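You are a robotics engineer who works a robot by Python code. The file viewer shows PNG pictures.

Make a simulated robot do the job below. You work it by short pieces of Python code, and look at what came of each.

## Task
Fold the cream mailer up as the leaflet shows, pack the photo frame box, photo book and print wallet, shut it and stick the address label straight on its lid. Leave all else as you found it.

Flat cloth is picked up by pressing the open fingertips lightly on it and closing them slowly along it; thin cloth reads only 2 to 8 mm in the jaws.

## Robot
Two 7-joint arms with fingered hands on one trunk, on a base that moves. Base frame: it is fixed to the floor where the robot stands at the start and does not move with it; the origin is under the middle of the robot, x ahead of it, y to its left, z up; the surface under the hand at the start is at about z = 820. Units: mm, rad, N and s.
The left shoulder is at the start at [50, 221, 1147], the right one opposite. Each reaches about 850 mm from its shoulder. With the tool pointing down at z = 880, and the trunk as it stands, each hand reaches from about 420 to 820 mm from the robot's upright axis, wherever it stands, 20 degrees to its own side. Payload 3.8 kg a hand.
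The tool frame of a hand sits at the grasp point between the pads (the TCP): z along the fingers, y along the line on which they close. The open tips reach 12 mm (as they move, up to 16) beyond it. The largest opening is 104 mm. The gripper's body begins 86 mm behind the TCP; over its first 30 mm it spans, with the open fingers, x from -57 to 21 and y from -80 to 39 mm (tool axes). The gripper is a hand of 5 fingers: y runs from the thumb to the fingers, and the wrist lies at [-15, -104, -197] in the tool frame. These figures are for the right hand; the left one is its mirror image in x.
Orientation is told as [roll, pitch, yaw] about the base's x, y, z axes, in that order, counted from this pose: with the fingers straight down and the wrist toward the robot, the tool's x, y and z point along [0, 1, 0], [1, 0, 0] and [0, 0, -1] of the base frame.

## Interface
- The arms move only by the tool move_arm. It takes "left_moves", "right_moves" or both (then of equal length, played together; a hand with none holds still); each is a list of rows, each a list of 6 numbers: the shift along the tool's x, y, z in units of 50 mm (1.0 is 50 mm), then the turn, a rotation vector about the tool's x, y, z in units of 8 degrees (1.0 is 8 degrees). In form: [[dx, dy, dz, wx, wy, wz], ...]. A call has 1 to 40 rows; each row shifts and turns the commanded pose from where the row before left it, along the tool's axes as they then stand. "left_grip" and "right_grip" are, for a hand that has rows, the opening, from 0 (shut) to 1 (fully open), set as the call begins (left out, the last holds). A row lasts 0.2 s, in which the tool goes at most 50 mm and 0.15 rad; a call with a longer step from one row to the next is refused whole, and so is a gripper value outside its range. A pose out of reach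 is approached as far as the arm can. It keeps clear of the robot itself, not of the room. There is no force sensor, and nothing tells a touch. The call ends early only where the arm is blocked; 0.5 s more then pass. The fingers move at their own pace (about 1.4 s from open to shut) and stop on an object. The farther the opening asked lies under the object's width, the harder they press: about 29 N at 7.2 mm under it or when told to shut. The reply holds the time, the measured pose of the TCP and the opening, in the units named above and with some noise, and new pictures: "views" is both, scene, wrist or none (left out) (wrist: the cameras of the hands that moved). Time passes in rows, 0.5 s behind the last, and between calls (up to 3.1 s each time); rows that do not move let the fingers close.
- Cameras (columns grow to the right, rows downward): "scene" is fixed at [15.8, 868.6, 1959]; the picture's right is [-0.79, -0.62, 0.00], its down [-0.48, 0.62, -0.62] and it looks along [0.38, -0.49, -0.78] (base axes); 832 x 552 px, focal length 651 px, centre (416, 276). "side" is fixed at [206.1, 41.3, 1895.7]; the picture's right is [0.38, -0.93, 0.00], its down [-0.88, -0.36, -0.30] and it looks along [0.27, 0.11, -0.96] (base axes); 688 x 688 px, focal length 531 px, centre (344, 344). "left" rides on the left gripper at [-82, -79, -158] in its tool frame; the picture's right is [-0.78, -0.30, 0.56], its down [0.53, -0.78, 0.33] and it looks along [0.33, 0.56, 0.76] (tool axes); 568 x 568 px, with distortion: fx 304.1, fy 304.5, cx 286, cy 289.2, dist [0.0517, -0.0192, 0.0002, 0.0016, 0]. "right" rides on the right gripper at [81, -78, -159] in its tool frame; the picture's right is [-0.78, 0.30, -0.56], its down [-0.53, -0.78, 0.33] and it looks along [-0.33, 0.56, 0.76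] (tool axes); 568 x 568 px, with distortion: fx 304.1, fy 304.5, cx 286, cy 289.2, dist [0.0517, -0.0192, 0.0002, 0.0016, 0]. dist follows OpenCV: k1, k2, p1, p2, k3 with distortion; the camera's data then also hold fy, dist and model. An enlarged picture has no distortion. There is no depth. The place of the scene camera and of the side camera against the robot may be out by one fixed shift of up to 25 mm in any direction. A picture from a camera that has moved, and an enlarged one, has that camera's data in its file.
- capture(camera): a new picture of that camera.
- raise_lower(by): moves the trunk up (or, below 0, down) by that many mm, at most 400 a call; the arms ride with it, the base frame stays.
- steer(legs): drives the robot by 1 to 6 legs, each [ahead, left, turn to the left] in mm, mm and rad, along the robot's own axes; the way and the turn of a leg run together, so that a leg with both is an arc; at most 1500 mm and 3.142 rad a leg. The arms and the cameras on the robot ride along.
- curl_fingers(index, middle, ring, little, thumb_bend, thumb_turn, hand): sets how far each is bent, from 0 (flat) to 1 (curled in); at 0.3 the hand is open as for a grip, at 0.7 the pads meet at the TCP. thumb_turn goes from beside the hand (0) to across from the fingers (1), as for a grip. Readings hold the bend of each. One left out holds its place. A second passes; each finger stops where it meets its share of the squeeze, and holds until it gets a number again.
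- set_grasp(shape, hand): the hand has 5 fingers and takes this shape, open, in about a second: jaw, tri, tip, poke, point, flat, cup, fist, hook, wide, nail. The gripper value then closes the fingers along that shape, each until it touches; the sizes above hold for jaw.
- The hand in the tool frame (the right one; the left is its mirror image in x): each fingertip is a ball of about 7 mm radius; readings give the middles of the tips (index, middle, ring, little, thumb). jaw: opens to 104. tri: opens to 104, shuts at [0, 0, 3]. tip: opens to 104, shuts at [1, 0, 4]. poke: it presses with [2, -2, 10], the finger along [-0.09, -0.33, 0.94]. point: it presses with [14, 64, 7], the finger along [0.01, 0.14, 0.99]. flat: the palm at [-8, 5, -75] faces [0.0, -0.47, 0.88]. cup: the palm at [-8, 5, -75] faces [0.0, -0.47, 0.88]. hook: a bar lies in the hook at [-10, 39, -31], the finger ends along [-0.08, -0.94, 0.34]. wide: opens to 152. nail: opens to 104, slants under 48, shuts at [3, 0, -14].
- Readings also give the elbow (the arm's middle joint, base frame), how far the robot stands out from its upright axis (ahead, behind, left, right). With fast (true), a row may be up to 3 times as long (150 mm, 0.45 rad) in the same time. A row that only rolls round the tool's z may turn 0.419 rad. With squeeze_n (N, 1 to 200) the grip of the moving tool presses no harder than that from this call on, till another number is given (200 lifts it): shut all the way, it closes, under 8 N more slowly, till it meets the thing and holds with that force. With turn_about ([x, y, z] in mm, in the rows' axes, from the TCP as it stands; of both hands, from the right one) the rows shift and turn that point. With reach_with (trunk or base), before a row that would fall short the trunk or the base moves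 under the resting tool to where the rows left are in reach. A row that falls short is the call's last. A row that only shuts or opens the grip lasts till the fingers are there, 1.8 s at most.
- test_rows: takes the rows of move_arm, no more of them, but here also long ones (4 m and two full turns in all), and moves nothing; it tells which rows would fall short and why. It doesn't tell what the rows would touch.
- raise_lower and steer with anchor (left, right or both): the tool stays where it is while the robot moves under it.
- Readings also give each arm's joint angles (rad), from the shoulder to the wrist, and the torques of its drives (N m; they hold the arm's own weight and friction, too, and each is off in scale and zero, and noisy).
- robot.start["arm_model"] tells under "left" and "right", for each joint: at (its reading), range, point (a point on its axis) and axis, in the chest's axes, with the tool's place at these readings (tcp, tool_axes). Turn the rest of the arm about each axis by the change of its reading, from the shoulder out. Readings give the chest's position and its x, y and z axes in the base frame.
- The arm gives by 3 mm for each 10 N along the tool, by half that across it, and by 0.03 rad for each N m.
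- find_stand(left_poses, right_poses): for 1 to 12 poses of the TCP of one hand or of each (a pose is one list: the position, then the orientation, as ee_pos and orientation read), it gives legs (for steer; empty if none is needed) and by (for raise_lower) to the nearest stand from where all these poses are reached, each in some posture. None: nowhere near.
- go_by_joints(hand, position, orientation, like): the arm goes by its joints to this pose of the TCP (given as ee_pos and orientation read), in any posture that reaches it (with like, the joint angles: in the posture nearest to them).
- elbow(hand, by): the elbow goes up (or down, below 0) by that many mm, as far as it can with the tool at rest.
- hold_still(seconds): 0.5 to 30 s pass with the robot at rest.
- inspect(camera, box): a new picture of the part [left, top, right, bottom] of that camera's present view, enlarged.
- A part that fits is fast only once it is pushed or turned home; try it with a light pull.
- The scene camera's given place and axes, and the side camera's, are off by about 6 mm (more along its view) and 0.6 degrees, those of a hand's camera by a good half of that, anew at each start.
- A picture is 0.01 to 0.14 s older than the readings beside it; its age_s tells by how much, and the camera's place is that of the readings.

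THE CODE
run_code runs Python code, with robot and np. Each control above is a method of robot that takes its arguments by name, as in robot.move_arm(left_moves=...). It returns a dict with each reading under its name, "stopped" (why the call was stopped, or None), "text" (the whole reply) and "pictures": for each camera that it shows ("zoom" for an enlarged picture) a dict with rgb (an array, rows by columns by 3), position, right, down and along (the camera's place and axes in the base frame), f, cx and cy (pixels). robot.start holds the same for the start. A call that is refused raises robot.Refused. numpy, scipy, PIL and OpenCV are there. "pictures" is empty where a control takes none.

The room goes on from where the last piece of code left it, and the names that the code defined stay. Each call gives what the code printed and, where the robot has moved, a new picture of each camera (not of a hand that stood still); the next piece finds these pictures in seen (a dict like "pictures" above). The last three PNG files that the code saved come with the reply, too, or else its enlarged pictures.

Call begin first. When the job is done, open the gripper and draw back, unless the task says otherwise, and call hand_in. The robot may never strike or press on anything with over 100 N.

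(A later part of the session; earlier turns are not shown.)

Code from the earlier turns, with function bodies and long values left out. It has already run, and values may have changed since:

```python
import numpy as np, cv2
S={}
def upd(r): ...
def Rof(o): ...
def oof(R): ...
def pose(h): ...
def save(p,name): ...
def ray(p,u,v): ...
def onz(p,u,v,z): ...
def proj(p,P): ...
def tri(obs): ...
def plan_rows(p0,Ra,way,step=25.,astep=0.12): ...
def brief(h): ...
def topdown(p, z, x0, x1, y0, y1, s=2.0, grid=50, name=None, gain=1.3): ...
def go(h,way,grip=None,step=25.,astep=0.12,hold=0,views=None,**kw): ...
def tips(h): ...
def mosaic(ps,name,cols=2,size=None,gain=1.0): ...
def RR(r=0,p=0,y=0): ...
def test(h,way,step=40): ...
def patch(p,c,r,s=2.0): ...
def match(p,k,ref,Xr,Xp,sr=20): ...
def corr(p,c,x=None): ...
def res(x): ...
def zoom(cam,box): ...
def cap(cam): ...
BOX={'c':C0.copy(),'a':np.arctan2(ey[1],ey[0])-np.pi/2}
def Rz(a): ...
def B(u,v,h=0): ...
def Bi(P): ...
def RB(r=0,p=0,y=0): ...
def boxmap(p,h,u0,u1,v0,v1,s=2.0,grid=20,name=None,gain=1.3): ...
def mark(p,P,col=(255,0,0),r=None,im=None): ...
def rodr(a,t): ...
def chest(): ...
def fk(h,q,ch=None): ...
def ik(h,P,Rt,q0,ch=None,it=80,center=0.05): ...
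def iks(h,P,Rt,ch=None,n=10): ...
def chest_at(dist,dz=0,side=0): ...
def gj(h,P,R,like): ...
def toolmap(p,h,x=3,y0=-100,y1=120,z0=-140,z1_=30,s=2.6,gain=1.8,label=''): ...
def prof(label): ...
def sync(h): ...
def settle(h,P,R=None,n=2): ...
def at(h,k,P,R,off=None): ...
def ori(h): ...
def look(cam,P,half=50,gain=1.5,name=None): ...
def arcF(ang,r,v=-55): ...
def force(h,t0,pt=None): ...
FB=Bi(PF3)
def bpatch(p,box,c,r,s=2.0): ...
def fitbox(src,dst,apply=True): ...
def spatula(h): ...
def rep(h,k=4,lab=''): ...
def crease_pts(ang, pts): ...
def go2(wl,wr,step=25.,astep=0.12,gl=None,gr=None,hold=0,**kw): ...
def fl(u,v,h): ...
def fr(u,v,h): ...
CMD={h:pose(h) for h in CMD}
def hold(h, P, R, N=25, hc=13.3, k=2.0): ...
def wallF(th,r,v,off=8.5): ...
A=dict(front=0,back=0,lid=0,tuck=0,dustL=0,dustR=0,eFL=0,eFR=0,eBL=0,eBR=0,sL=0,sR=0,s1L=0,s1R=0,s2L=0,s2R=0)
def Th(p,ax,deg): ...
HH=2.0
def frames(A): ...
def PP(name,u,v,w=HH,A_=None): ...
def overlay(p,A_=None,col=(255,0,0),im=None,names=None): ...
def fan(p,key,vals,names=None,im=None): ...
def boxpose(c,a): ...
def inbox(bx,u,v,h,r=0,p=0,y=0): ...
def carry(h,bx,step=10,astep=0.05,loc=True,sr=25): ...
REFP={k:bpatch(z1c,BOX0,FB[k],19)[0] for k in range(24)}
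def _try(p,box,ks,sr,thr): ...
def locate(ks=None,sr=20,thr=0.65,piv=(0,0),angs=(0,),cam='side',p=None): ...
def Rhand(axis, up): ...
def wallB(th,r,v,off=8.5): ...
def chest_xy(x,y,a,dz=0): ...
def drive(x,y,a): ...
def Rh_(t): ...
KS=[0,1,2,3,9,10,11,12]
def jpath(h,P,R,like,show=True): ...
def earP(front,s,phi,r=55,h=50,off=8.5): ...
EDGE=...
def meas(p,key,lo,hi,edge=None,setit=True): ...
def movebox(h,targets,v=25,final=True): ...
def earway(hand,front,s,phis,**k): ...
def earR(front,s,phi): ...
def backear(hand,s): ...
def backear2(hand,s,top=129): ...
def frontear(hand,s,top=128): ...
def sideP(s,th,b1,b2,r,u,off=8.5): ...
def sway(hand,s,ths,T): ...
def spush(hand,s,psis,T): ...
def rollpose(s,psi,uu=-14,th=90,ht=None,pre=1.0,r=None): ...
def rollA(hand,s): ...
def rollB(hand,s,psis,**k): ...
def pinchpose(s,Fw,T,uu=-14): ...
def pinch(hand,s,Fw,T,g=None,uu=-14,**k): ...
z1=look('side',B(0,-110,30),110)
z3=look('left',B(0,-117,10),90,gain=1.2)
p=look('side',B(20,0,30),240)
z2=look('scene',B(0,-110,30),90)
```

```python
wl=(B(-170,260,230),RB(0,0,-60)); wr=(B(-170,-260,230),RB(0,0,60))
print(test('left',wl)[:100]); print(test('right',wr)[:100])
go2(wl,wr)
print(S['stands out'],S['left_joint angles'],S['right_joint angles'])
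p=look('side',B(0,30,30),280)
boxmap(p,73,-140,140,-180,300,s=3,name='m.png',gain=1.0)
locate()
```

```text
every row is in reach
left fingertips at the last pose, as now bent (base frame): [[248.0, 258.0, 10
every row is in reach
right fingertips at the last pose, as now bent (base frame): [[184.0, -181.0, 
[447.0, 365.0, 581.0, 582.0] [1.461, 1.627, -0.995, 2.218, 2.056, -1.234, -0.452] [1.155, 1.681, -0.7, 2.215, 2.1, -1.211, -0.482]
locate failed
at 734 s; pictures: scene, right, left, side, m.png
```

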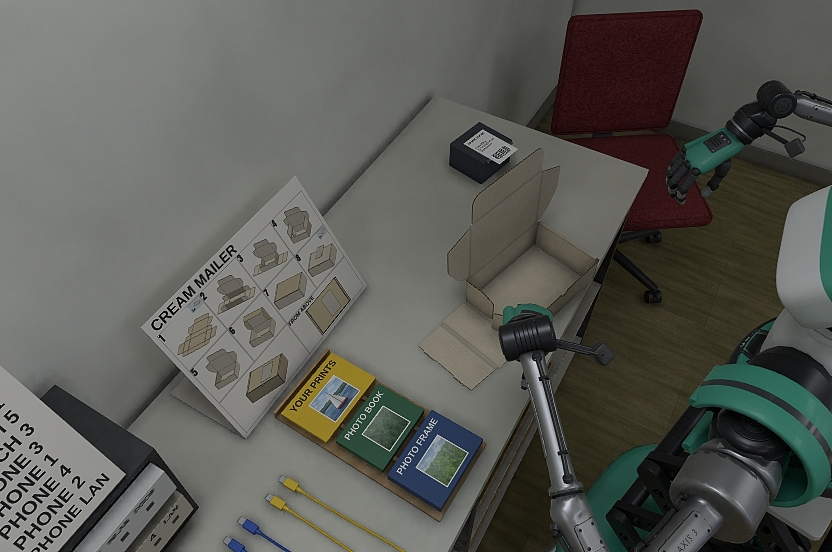

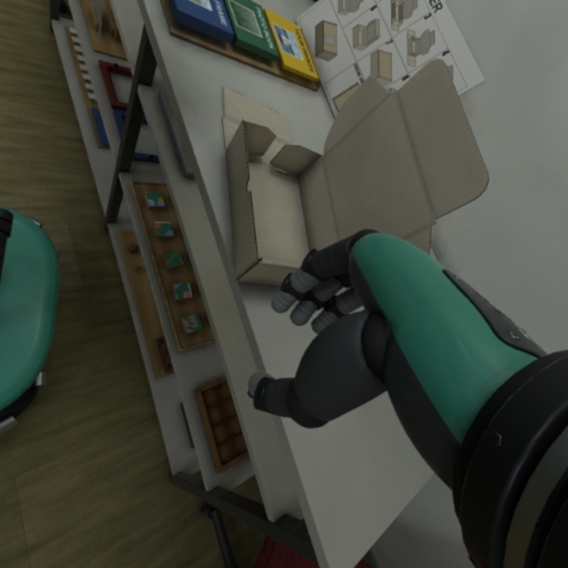

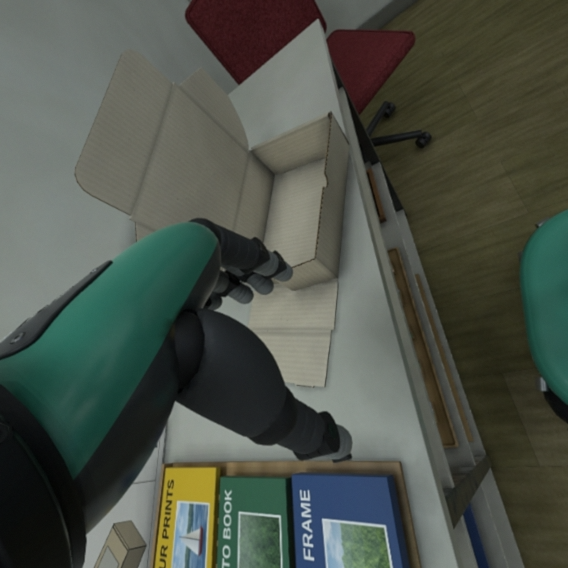

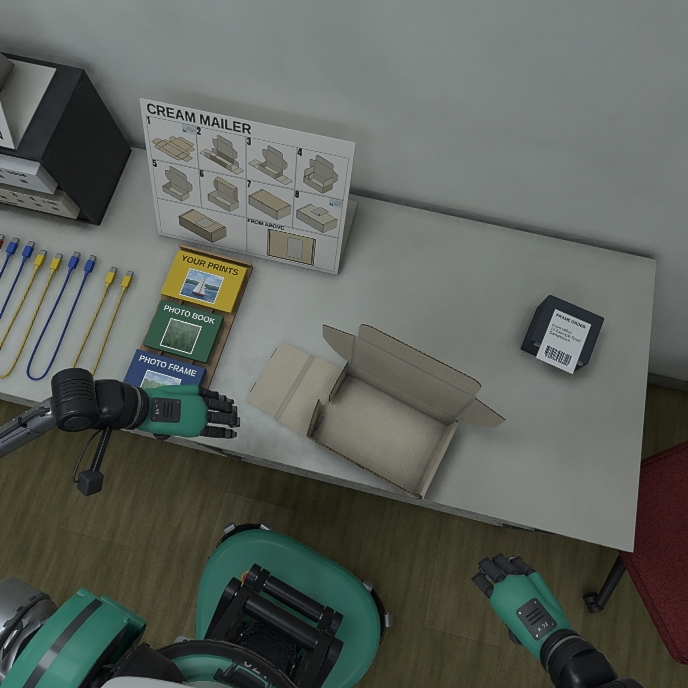

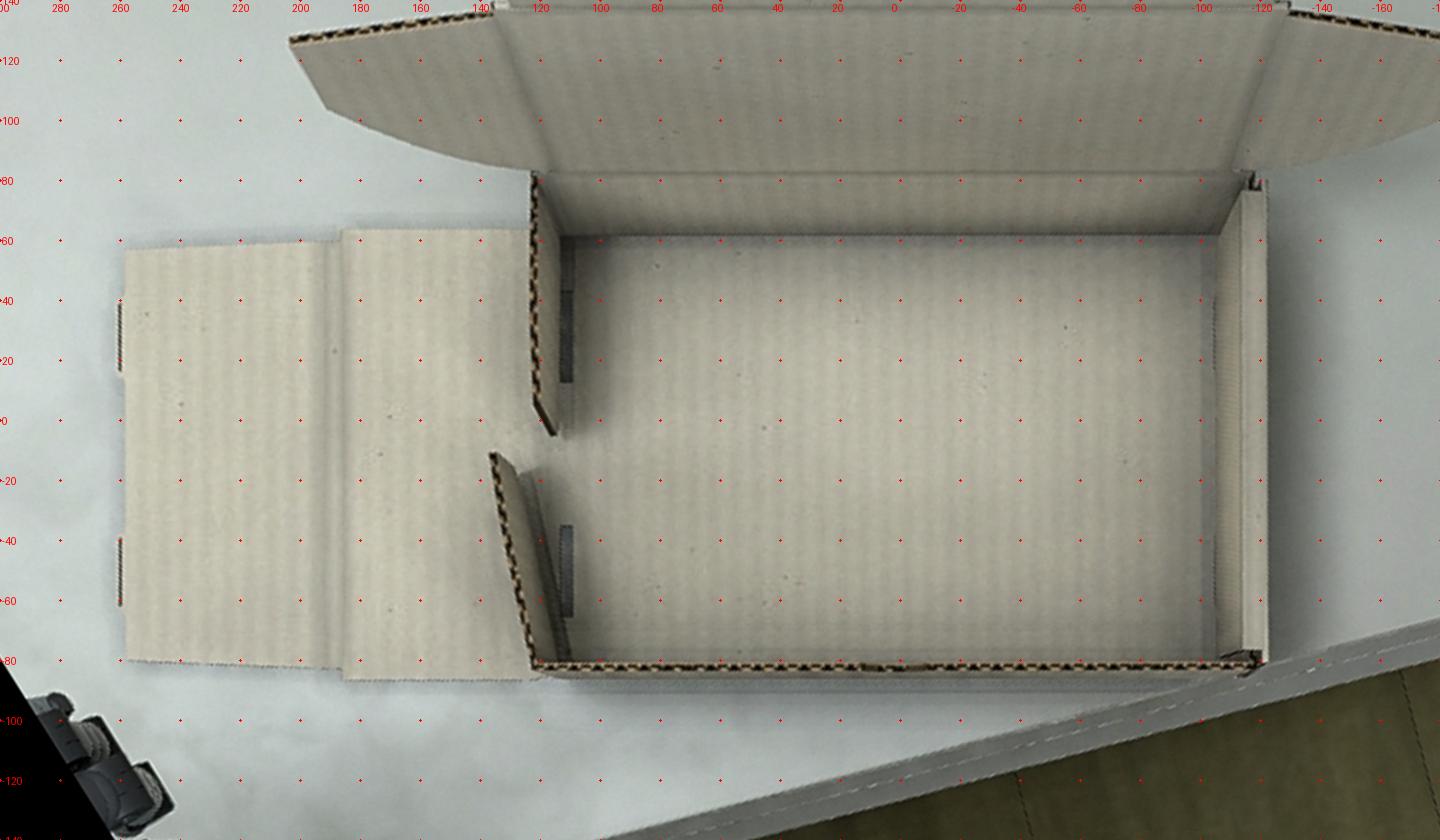

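```python
print(FB,KS,HH,EDGE.keys())
boxmap(p,3,-110,110,-140,300,s=3.6,name='m.png',gain=1.0)
```

```text
[[  42.   116.9    3. ]
 [ -42.   116.9    3. ]
 [  41.7 -117.1    3. ]
 [ -41.7 -116.6    3. ]
 [-144.1    0.8    3. ]
 [  80.6  120.6    3. ]
 [ -81.   121.3    3. ]
 [  80.2 -121.4    3. ]
 [ -81.4 -121.5    3. ]
 [  72.3  272.     3. ]
 [ -73.8  272.6    3. ]
 [  72.8 -273.1    3. ]
 [ -73.5 -273.1    3. ]
 [ 276.3  176.     3. ]
 [ 276.2 -175.3    3. ]
 [ 154.   112.4    3. ]
 [ 153.3 -113.2    3. ]
 [-134.8  193.3    3. ]
 [-133.4 -195.3    3. ]
 [ 133.7 -194.     3. ]
 [  81.3  193.1    3. ]
 [ -82.2  195.3    3. ]
 [  81.9 -195.3    3. ]
 [ -80.1 -196.5    3. ]] [0, 1, 2, 3, 9, 10, 11, 12] 2.0 dict_keys(['front', 'back', 'lid', 'tuck', 'eFL', 'eBL', 'sL', 's1L', 's2L', 'dustL', 'eFR', 'eBR', 'sR', 's1R', 's2R', 'dustR', 'backE'])
at 734 s; pictures: m.png
```

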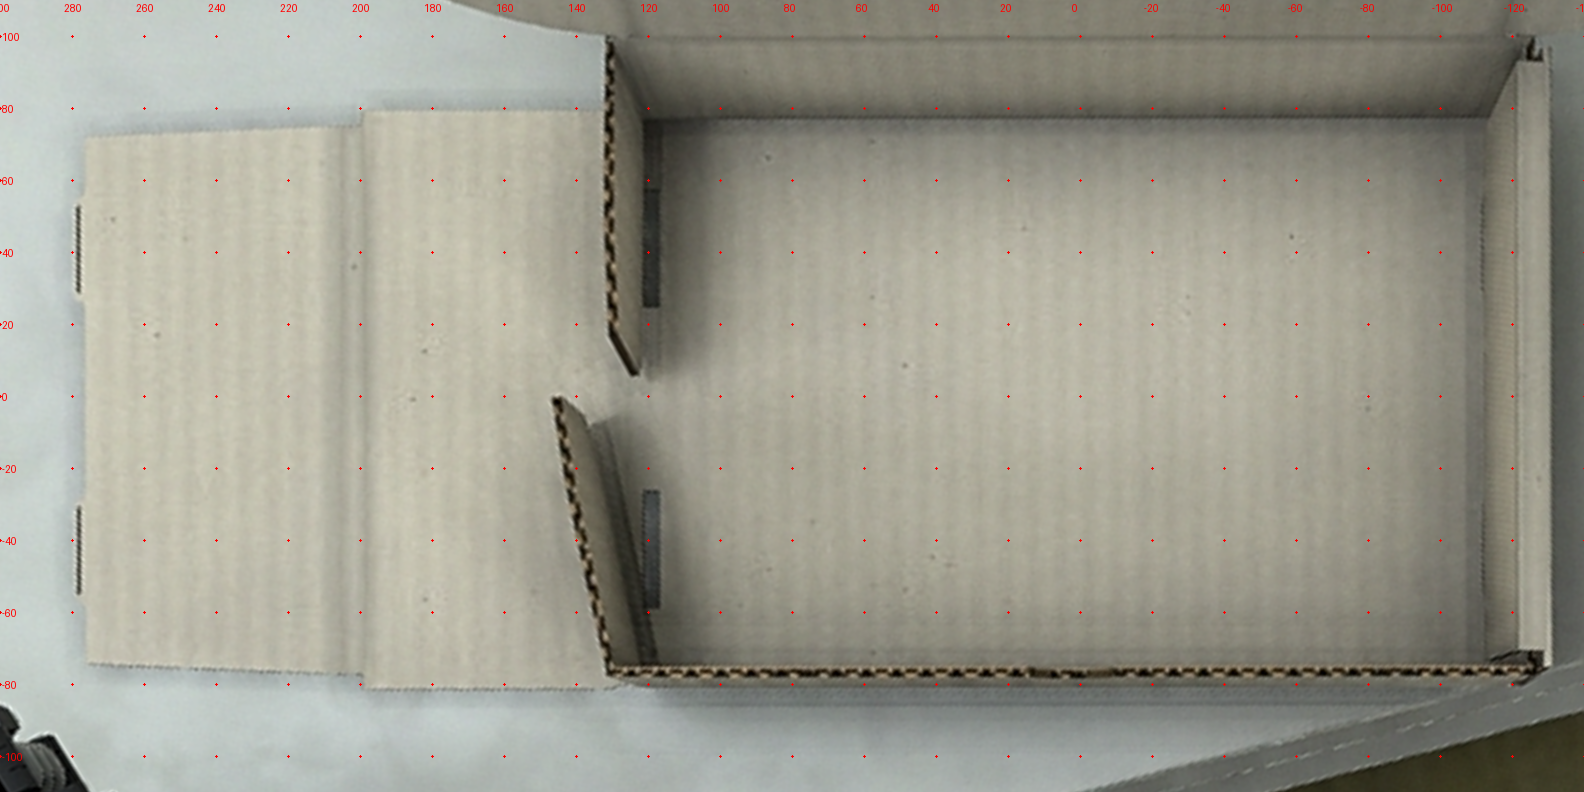

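```python
BOX['c']=B(-0.5,2.3)[:2]
print(type(REFP),len(REFP),REFP[0].shape)
def newfeat(p,pts):
    global FB
    ks=[]
    for q in pts:
        FB=np.vstack([FB,q]); k=len(FB)-1; pt=bpatch(p,BOX,np.array(q,float),19)[0]
        if isinstance(REFP,dict): REFP[k]=pt
        else: REFP.append(pt)
        ks.append(k)
    return ks
p=look('side',B(0,30,30),280,gain=1)
KF=newfeat(p,[(73,273,3),(-73,273,3),(42,275,3),(-42,275,3),(79,196,3),(-79,196,3),(42,117,3),(-42,117,3)])
KT=newfeat(p,[(-81,-120,73),(80,-120,73),(-82,120,73),(82,120,73)])
KS=KF+KT
locate()
drive(-130,-181,23)
Rg=RB(0,0,90)
print(test('right',[(B(-14,-120,150),Rg),(B(-14,-120,45),Rg)])[:200])
```

```text
<class 'dict'> 24 (77, 77)
locate n 11 moved [0. 0.] turn 0.0 -> [370.8  34. ] -6.82
drive None [-127.1, -186.4, 0.405]
every row is in reach
right fingertips at the last pose, as now bent (base frame): [[341.0, -54.0, 860.0], [358.0, -56.0, 860.0], [374.0, -58.0, 864.0], [389.0, -57.0, 876.0], [340.0, -111.0, 861.0]]
at 738 s; pictures: scene, right, left, side, 812_zoom.png, 813_zoom.png
```

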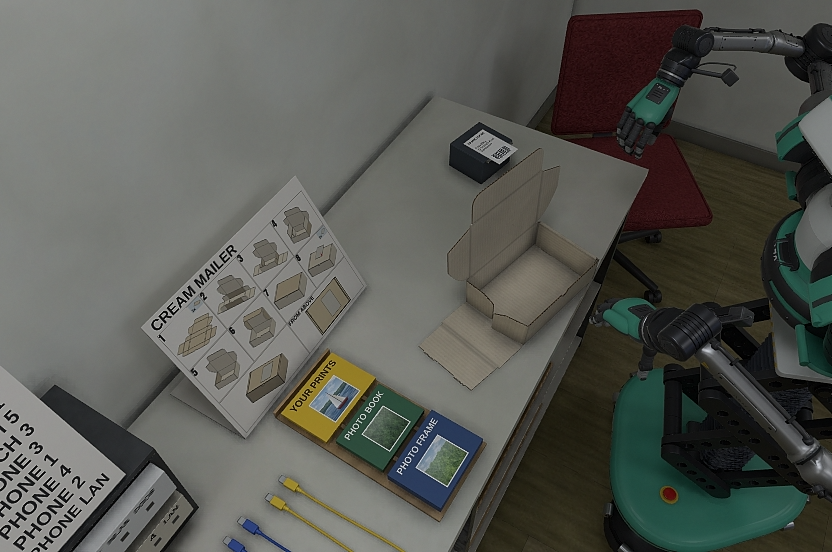

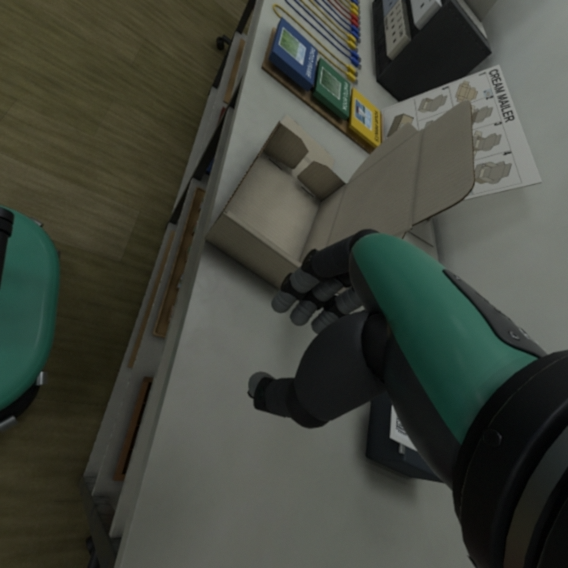

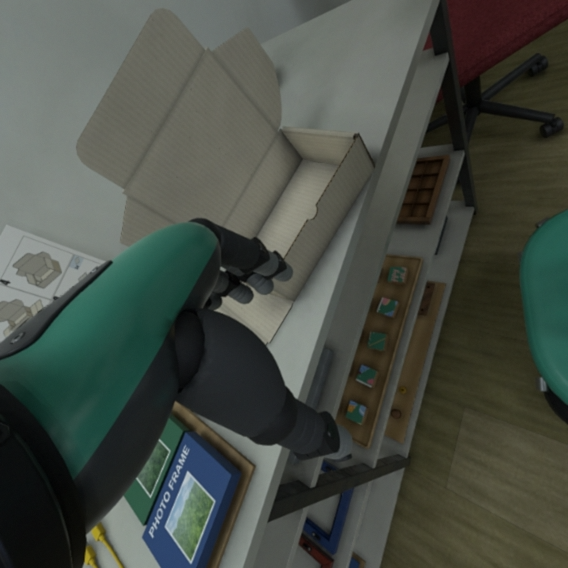

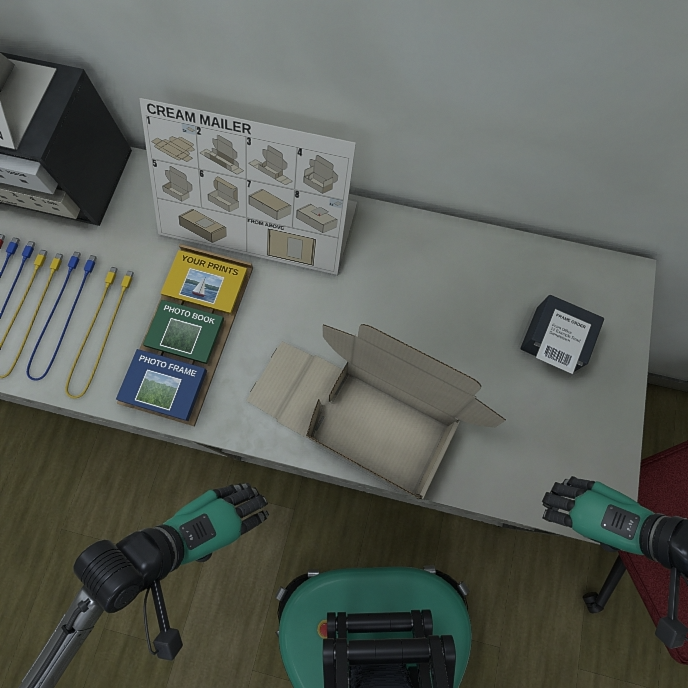

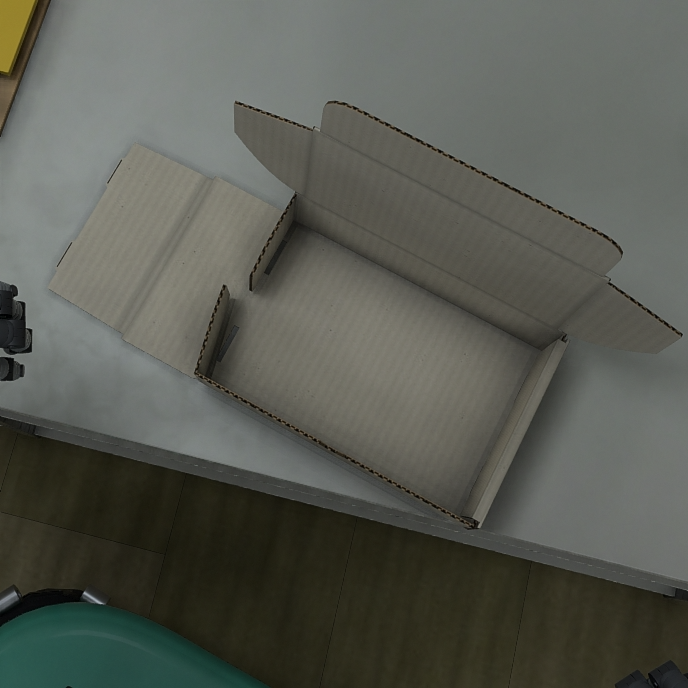

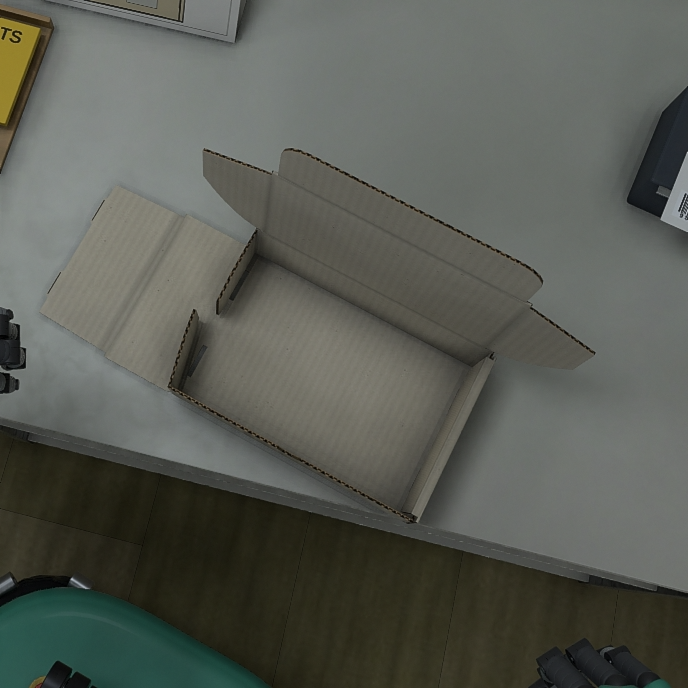

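```python
Rg=RB(0,0,90)
go('right',[(B(-20,-200,200),Rg),(B(-14,-120,150),Rg)],grip=0.4)
go('right',(B(-14,-120,70),Rg),step=15); settle('right',B(-14,-120,45),Rg)
go('right',(CMD['right'][0],None),grip=0.0,hold=2)
print(Bi(tips('right')),S['right_width'])
locate(piv=(-14,-120),angs=(0,3,-3))
for a in (3,13,23):
    carry('right',boxpose((372,32),a),loc=False)
    if locate(piv=(-14,-120),angs=(0,-3,3,-6,6)) is None: break
p=look('side',B(0,30,30),280); save(dict(p,rgb=overlay(p)),'m.png')
```

```text
[[ -18.6 -112.    41.3]
 [  -2.7 -114.6   43.2]
 [  14.  -117.8   46.7]
 [  28.3 -117.5   59. ]
 [ -15.7 -131.6   44.3]] 3.3
locate failed
locate failed
at 747 s; pictures: scene, right, side, m.png
```

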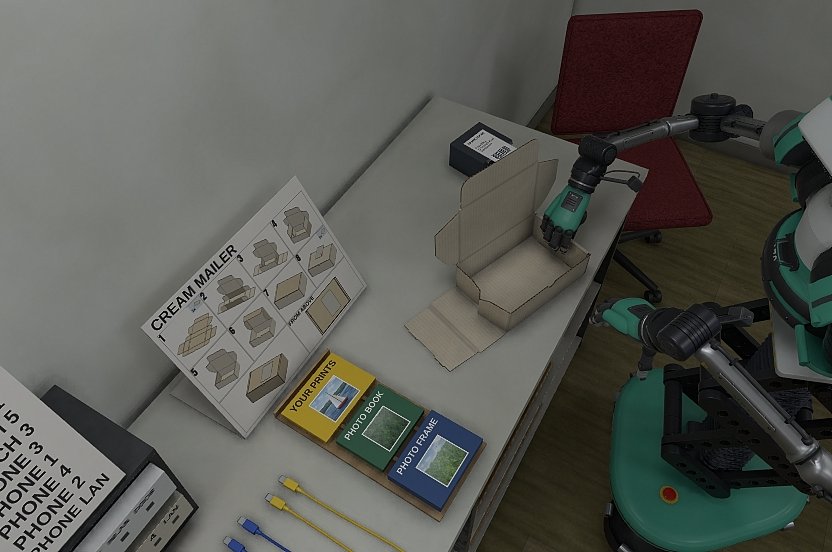

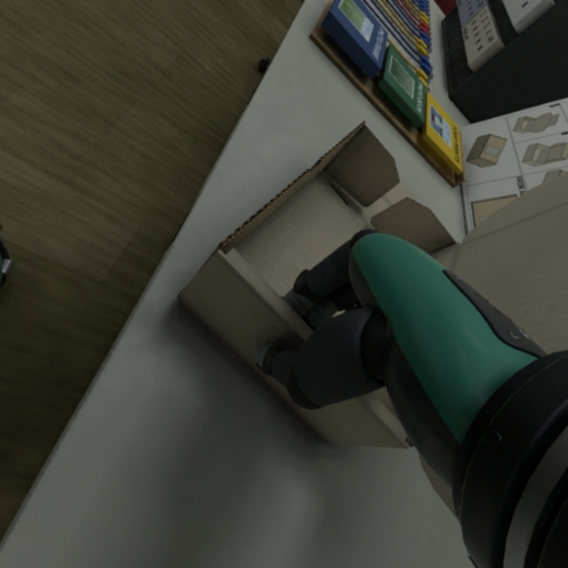

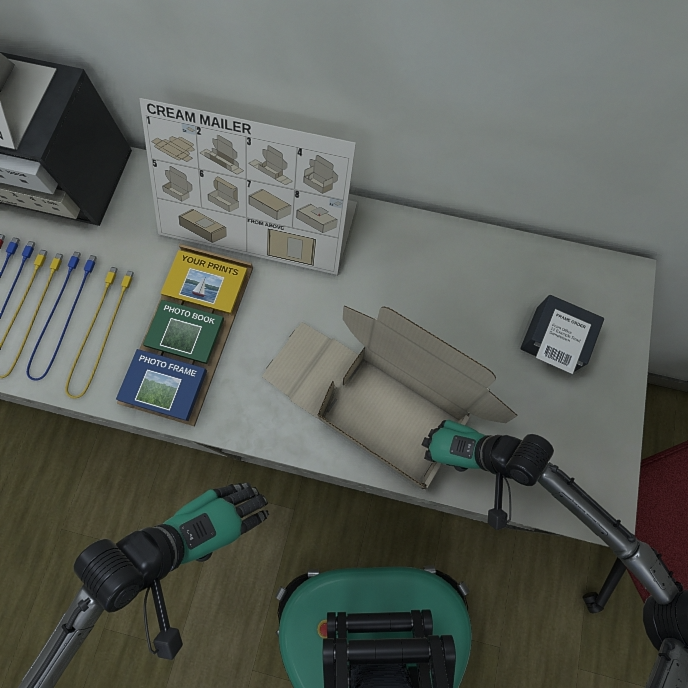

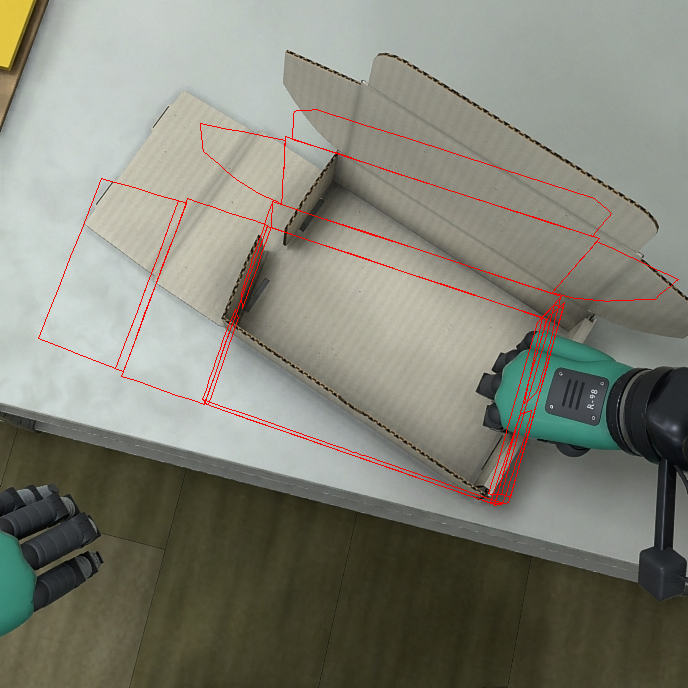

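```python
locate(piv=(-14,-120),angs=(-12,-15,-18,-9))
for a in (-2,8,16,23):
    if not carry('right',boxpose((372,32),a),loc=False): break
    if locate(piv=(-14,-120),angs=(0,-3,3,-6,6,-9,-12)) is None: break
p=look('side',B(0,30,30),280); save(dict(p,rgb=overlay(p)),'m.png'); print(ori('right'),S['right_joint angles'])
```

```text
locate n 11 moved [31.  -8.8] turn -15.2 -> [403.   23.2] -12.17
locate n 12 moved [-4.6  0.7] turn 1.6 -> [367.4  32.7] -0.45
locate n 10 moved [-0.6 -0.2] turn 0.0 -> [371.4  31.8] 8.01
locate n 6 moved [-2.2 -1.2] turn 1.8 -> [369.8  30.8] 17.79
locate n 5 moved [-2.3 -1.1] turn 1.4 -> [369.7  30.9] 24.42
[ -0.3  -0.2 100. ] [1.199, 0.627, -1.014, 1.344, 1.717, -1.44, -1.199]
at 751 s; pictures: scene, right, side, m.png
```

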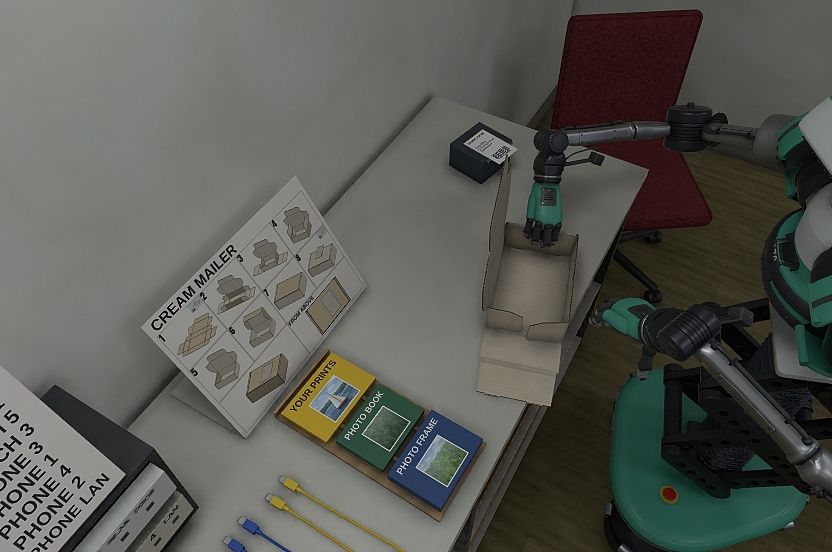

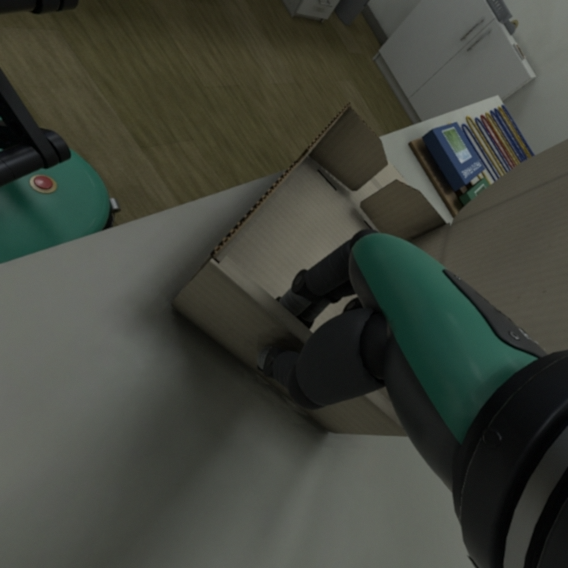

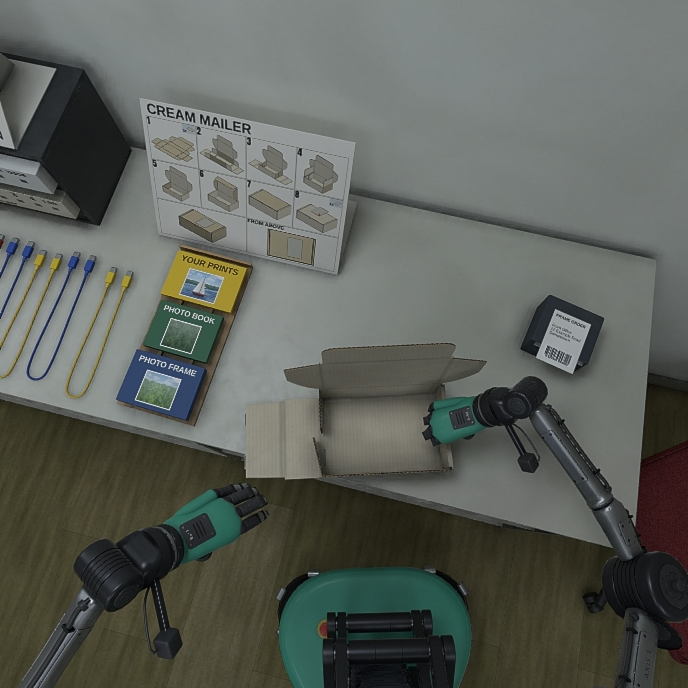

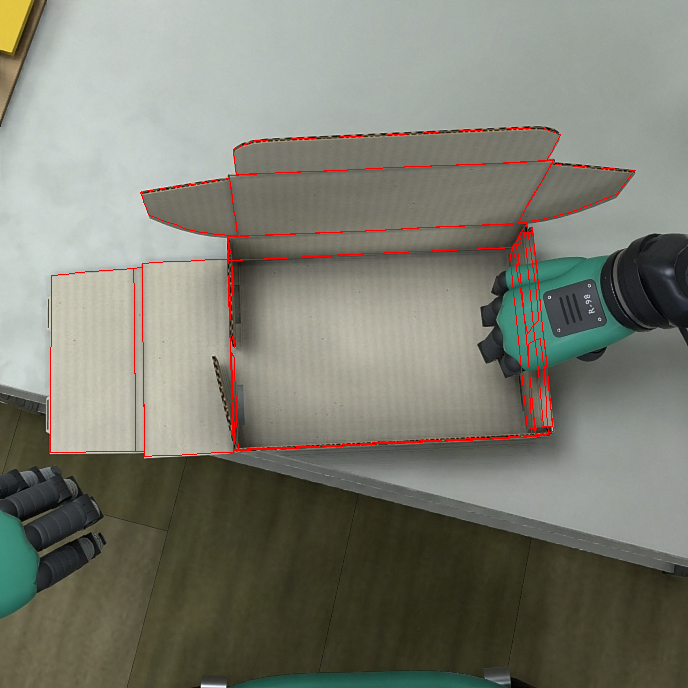

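```python
go('right',(CMD['right'][0],None),grip=0.4,hold=2); go('right',(CMD['right'][0]+[0,0,70],None),step=20)
locate(piv=(-14,-120),angs=(0,-3,3))
go('right',(B(-12,-45,115),RB(0,0,90)),grip=0.9); go('right',(CMD['right'][0],None),hold=3)
tr=hold('right',B(-12,-45),RB(0,0,90),30)
locate()
upd(robot.set_grasp(shape='point',hand='left')); upd(robot.hold_still(seconds=1.5)); print(S['left_fingertips'],Bi(pose('left')[0]),ori('left'))
z=look('side',B(-40,120,40),90); meas(z,'eFL',30,120); save(dict(z,rgb=overlay(z)),'m.png')
```

```text
locate n 4 moved [-4.5 -2.1] turn 2.4 -> [365.2  28.8] 26.85
hold right cmd -3.6 [ -0.1   2.7 -28.4] [ 8.9 10.9 13.7 29.5  9.3]
locate n 3 moved [0. 0.] turn 0.0 -> [365.2  28.8] 26.85
[[-13.9, 62.7, 0.7], [9.3, -7.0, -58.1], [25.2, -8.7, -62.4], [37.6, -9.2, -67.0], [-17.1, 31.3, -27.1]] [-148.9  263.1  229.6] [  0.2   0.  -64.6]
eFL 77.5 score 0.60;
at 765 s; pictures: scene, right, left, side, m.png
```

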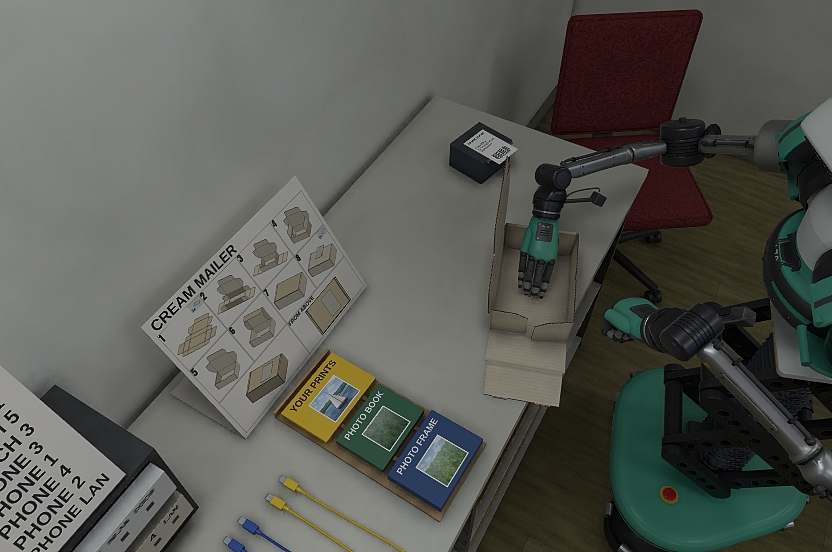

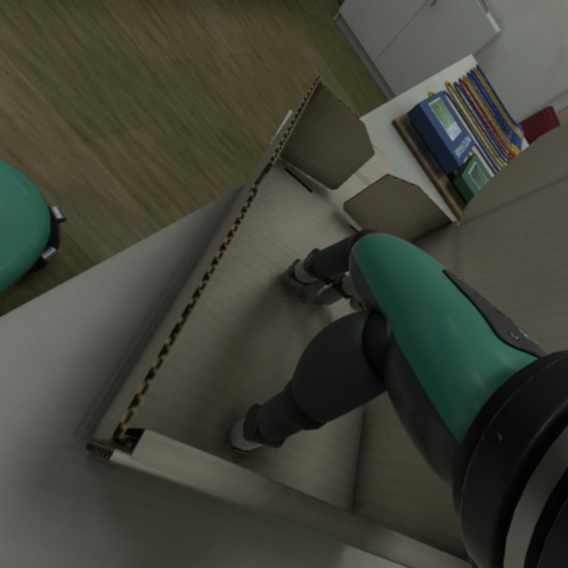

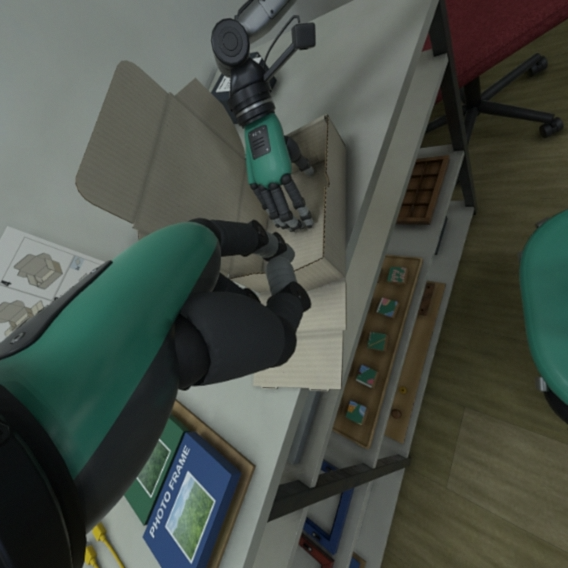

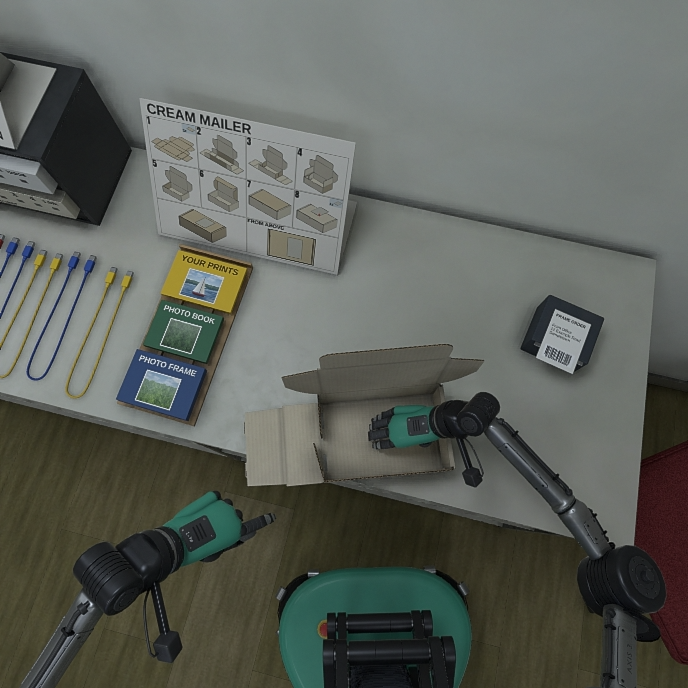

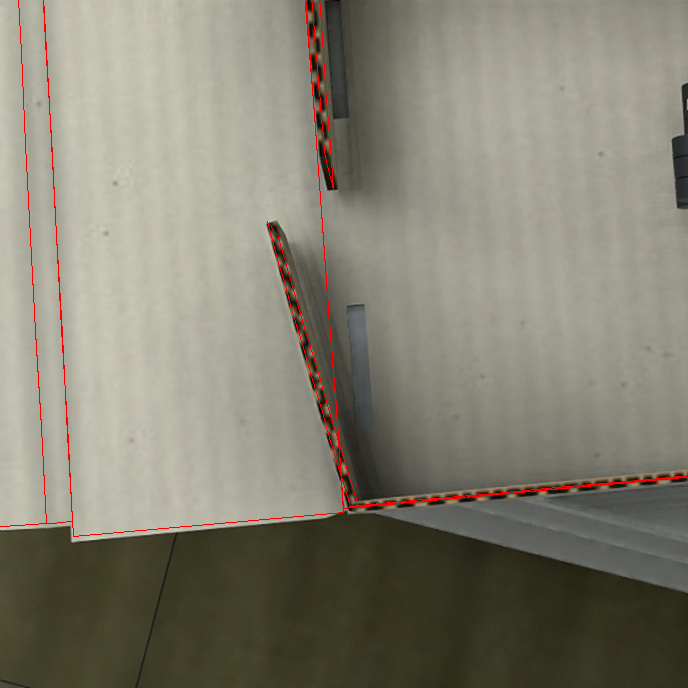

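```python
hand='left'; s=1
t=np.array(S[hand+'_fingertips'][0])
pre=[at(hand,0,earP(1,s,55,r=62,h=150),earR(1,s,55),t),at(hand,0,earP(1,s,55,r=62,h=36),earR(1,s,55),t)]
tt=test(hand,pre+earway(hand,1,s,(75,100,130),r=62,h=36)); print(tt[:200])
if tt.startswith('every'):
    go(hand,pre,step=20); settle(hand,*pre[-1])
    go(hand,earway(hand,1,s,(65,75,90,105,118,127),r=62,h=36),step=8)
    z=look('side',B(-40,s*120,40),90); meas(z,'eFL',100,150); i1=overlay(z)
    go(hand,earway(hand,1,s,(112,98,84,65),r=62,h=36),step=10); go(hand,[(CMD[hand][0]+[0,0,80],None),(B(-60,s*280,150),RB(0,-10,-s*80))])
    locate(); z=look('side',B(-40,s*120,40),90); meas(z,'eFL',30,120)
    mosaic([i1,overlay(z)],'a.png')
```

```text
every row is in reach
left fingertips at the last pose, as now bent (base frame): [[302.0, 94.0, 856.0], [295.0, 163.0, 920.0], [307.0, 171.0, 924.0], [318.0, 176.0, 929.0], [286.0, 119.0, 886.0]]
eFL 127.0 score 0.65; locate n 3 moved [0.  0.2] turn 0.0 -> [365.3  29. ] 26.88
eFL 91.0 score 0.61;
at 777 s; pictures: scene, left, side, a.png
```

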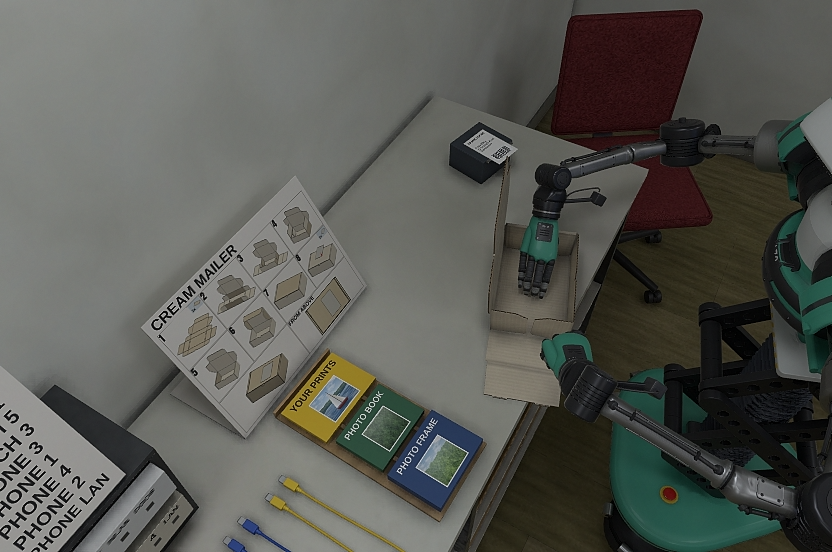

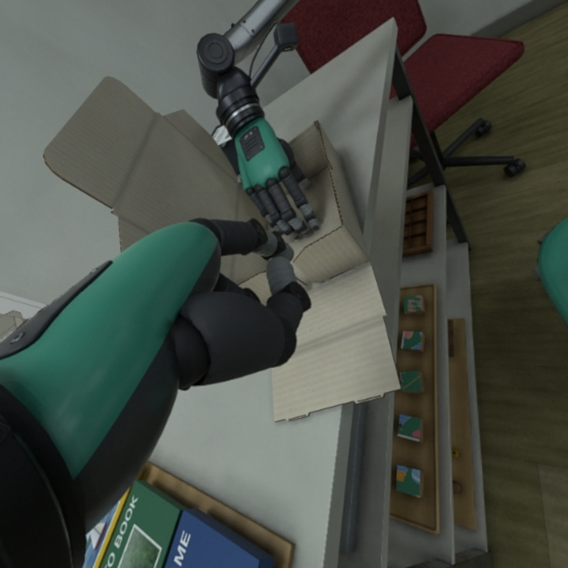

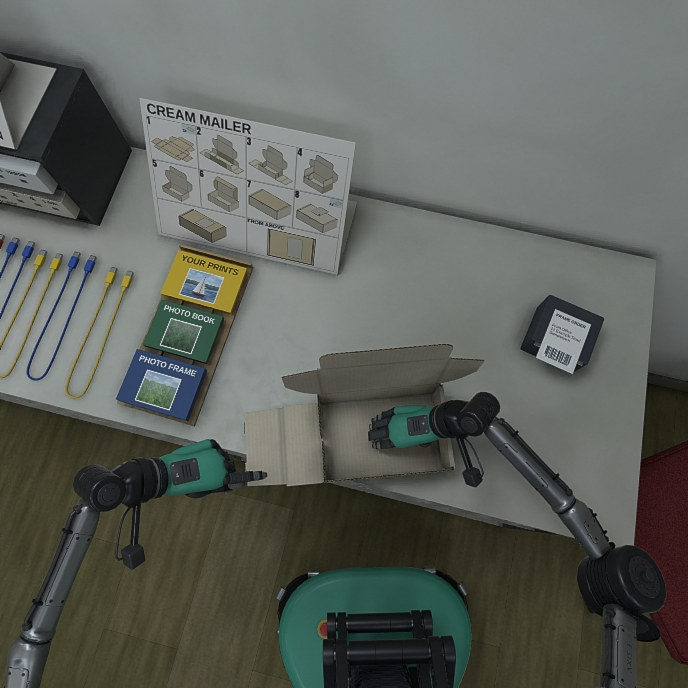

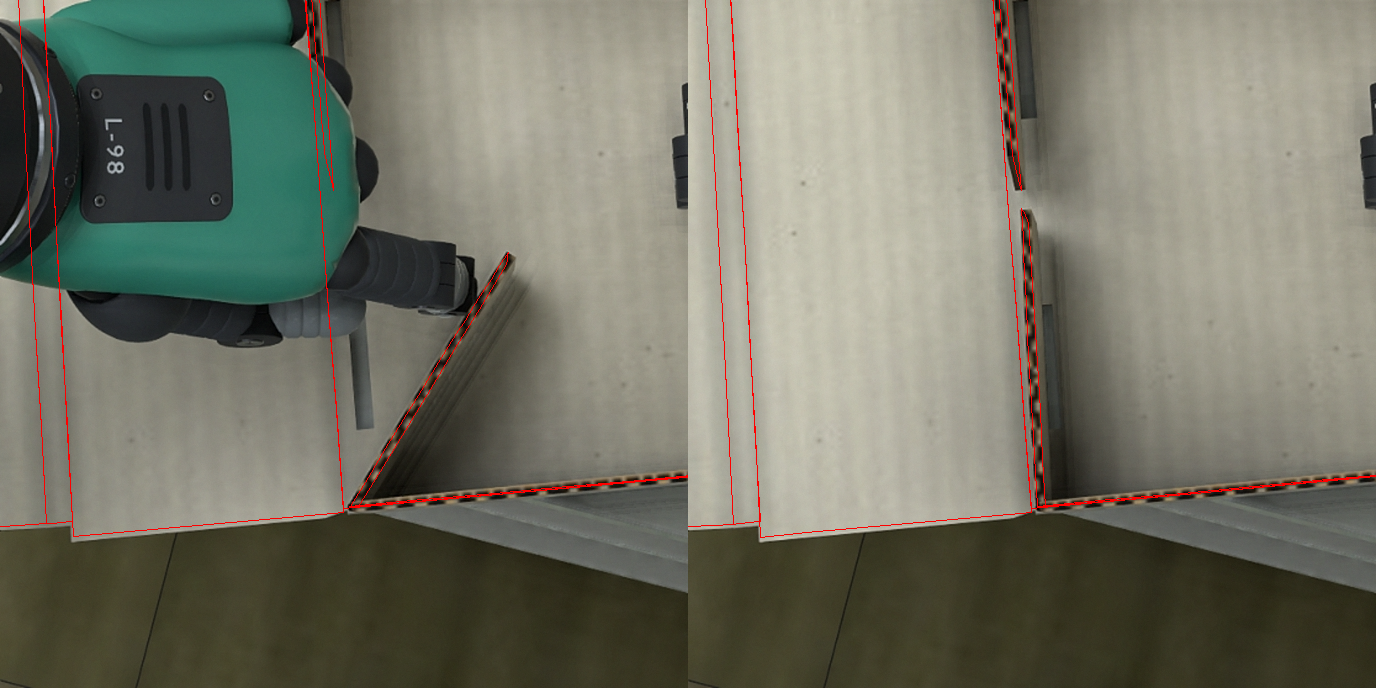

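```python
e0=Bi(np.array([267.3,5,820])); e1=Bi(np.array([267.3-0.14*300,305,820])); print('edge u at v=262,296:',np.interp([262,296],[e0[1],e1[1]],[e0[0],e1[0]]),e0,e1)
hand='left'; s=1
TH=spatula(hand); Rs=RB(0,-30,-s*90)
w=[at(hand,4,B(-66,s*300,100),Rs,TH),at(hand,4,B(-66,s*296,-12),Rs,TH),at(hand,4,B(-63,s*262,-12),Rs,TH)]
tt=test(hand,w+sway(hand,s,(3,25,55,90),TH)+spush(hand,s,(58,),TH)); print(tt[:300])
if tt.startswith('every'):
    go(hand,w[:1]); go(hand,w[1:2],step=15); settle(hand,*w[1]); t0=S[hand+'_joint torques']; go(hand,w[2:],step=8); rep(hand)
    go(hand,sway(hand,s,(3,8,15,25),TH),step=8); rep(hand)
    mosaic([look('side',B(-20,200,20),130),look('scene',B(-20,200,20),120)],'a.png')
```

```text
edge u at v=262,296: [-16.3  -4.7] [-98.2  22.9   0. ] [ -0.  309.5   0. ]
[[-12.3, 96.5, -25.2], [11.3, 105.3, -19.7], [33.0, 97.2, -24.0], [53.3, 76.4, -37.0], [-1.2, -30.5, -14.7]]
every row is in reach
left fingertips at the last pose, as now bent (base frame): [[331.0, -20.0, 1013.0], [357.0, -19.0, 1014.0], [372.0, -1.0, 1013.0], [379.0, 31.0, 1013.0], [294.0, 78.0, 941.0]]
 [-64.2 260.9  -9.7] F [ 0.9 -0.5  0.2] [-1.2, -30.5, -14.7] [ -0.1 -29.5 -90. ]
 [-55.1 241.7  75.5] F [ 3.2 -2.3  1.5] [-1.2, -30.5, -14.7] [  0.  -29.6 -90.1]
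at 794 s; pictures: scene, left, side, a.png
```

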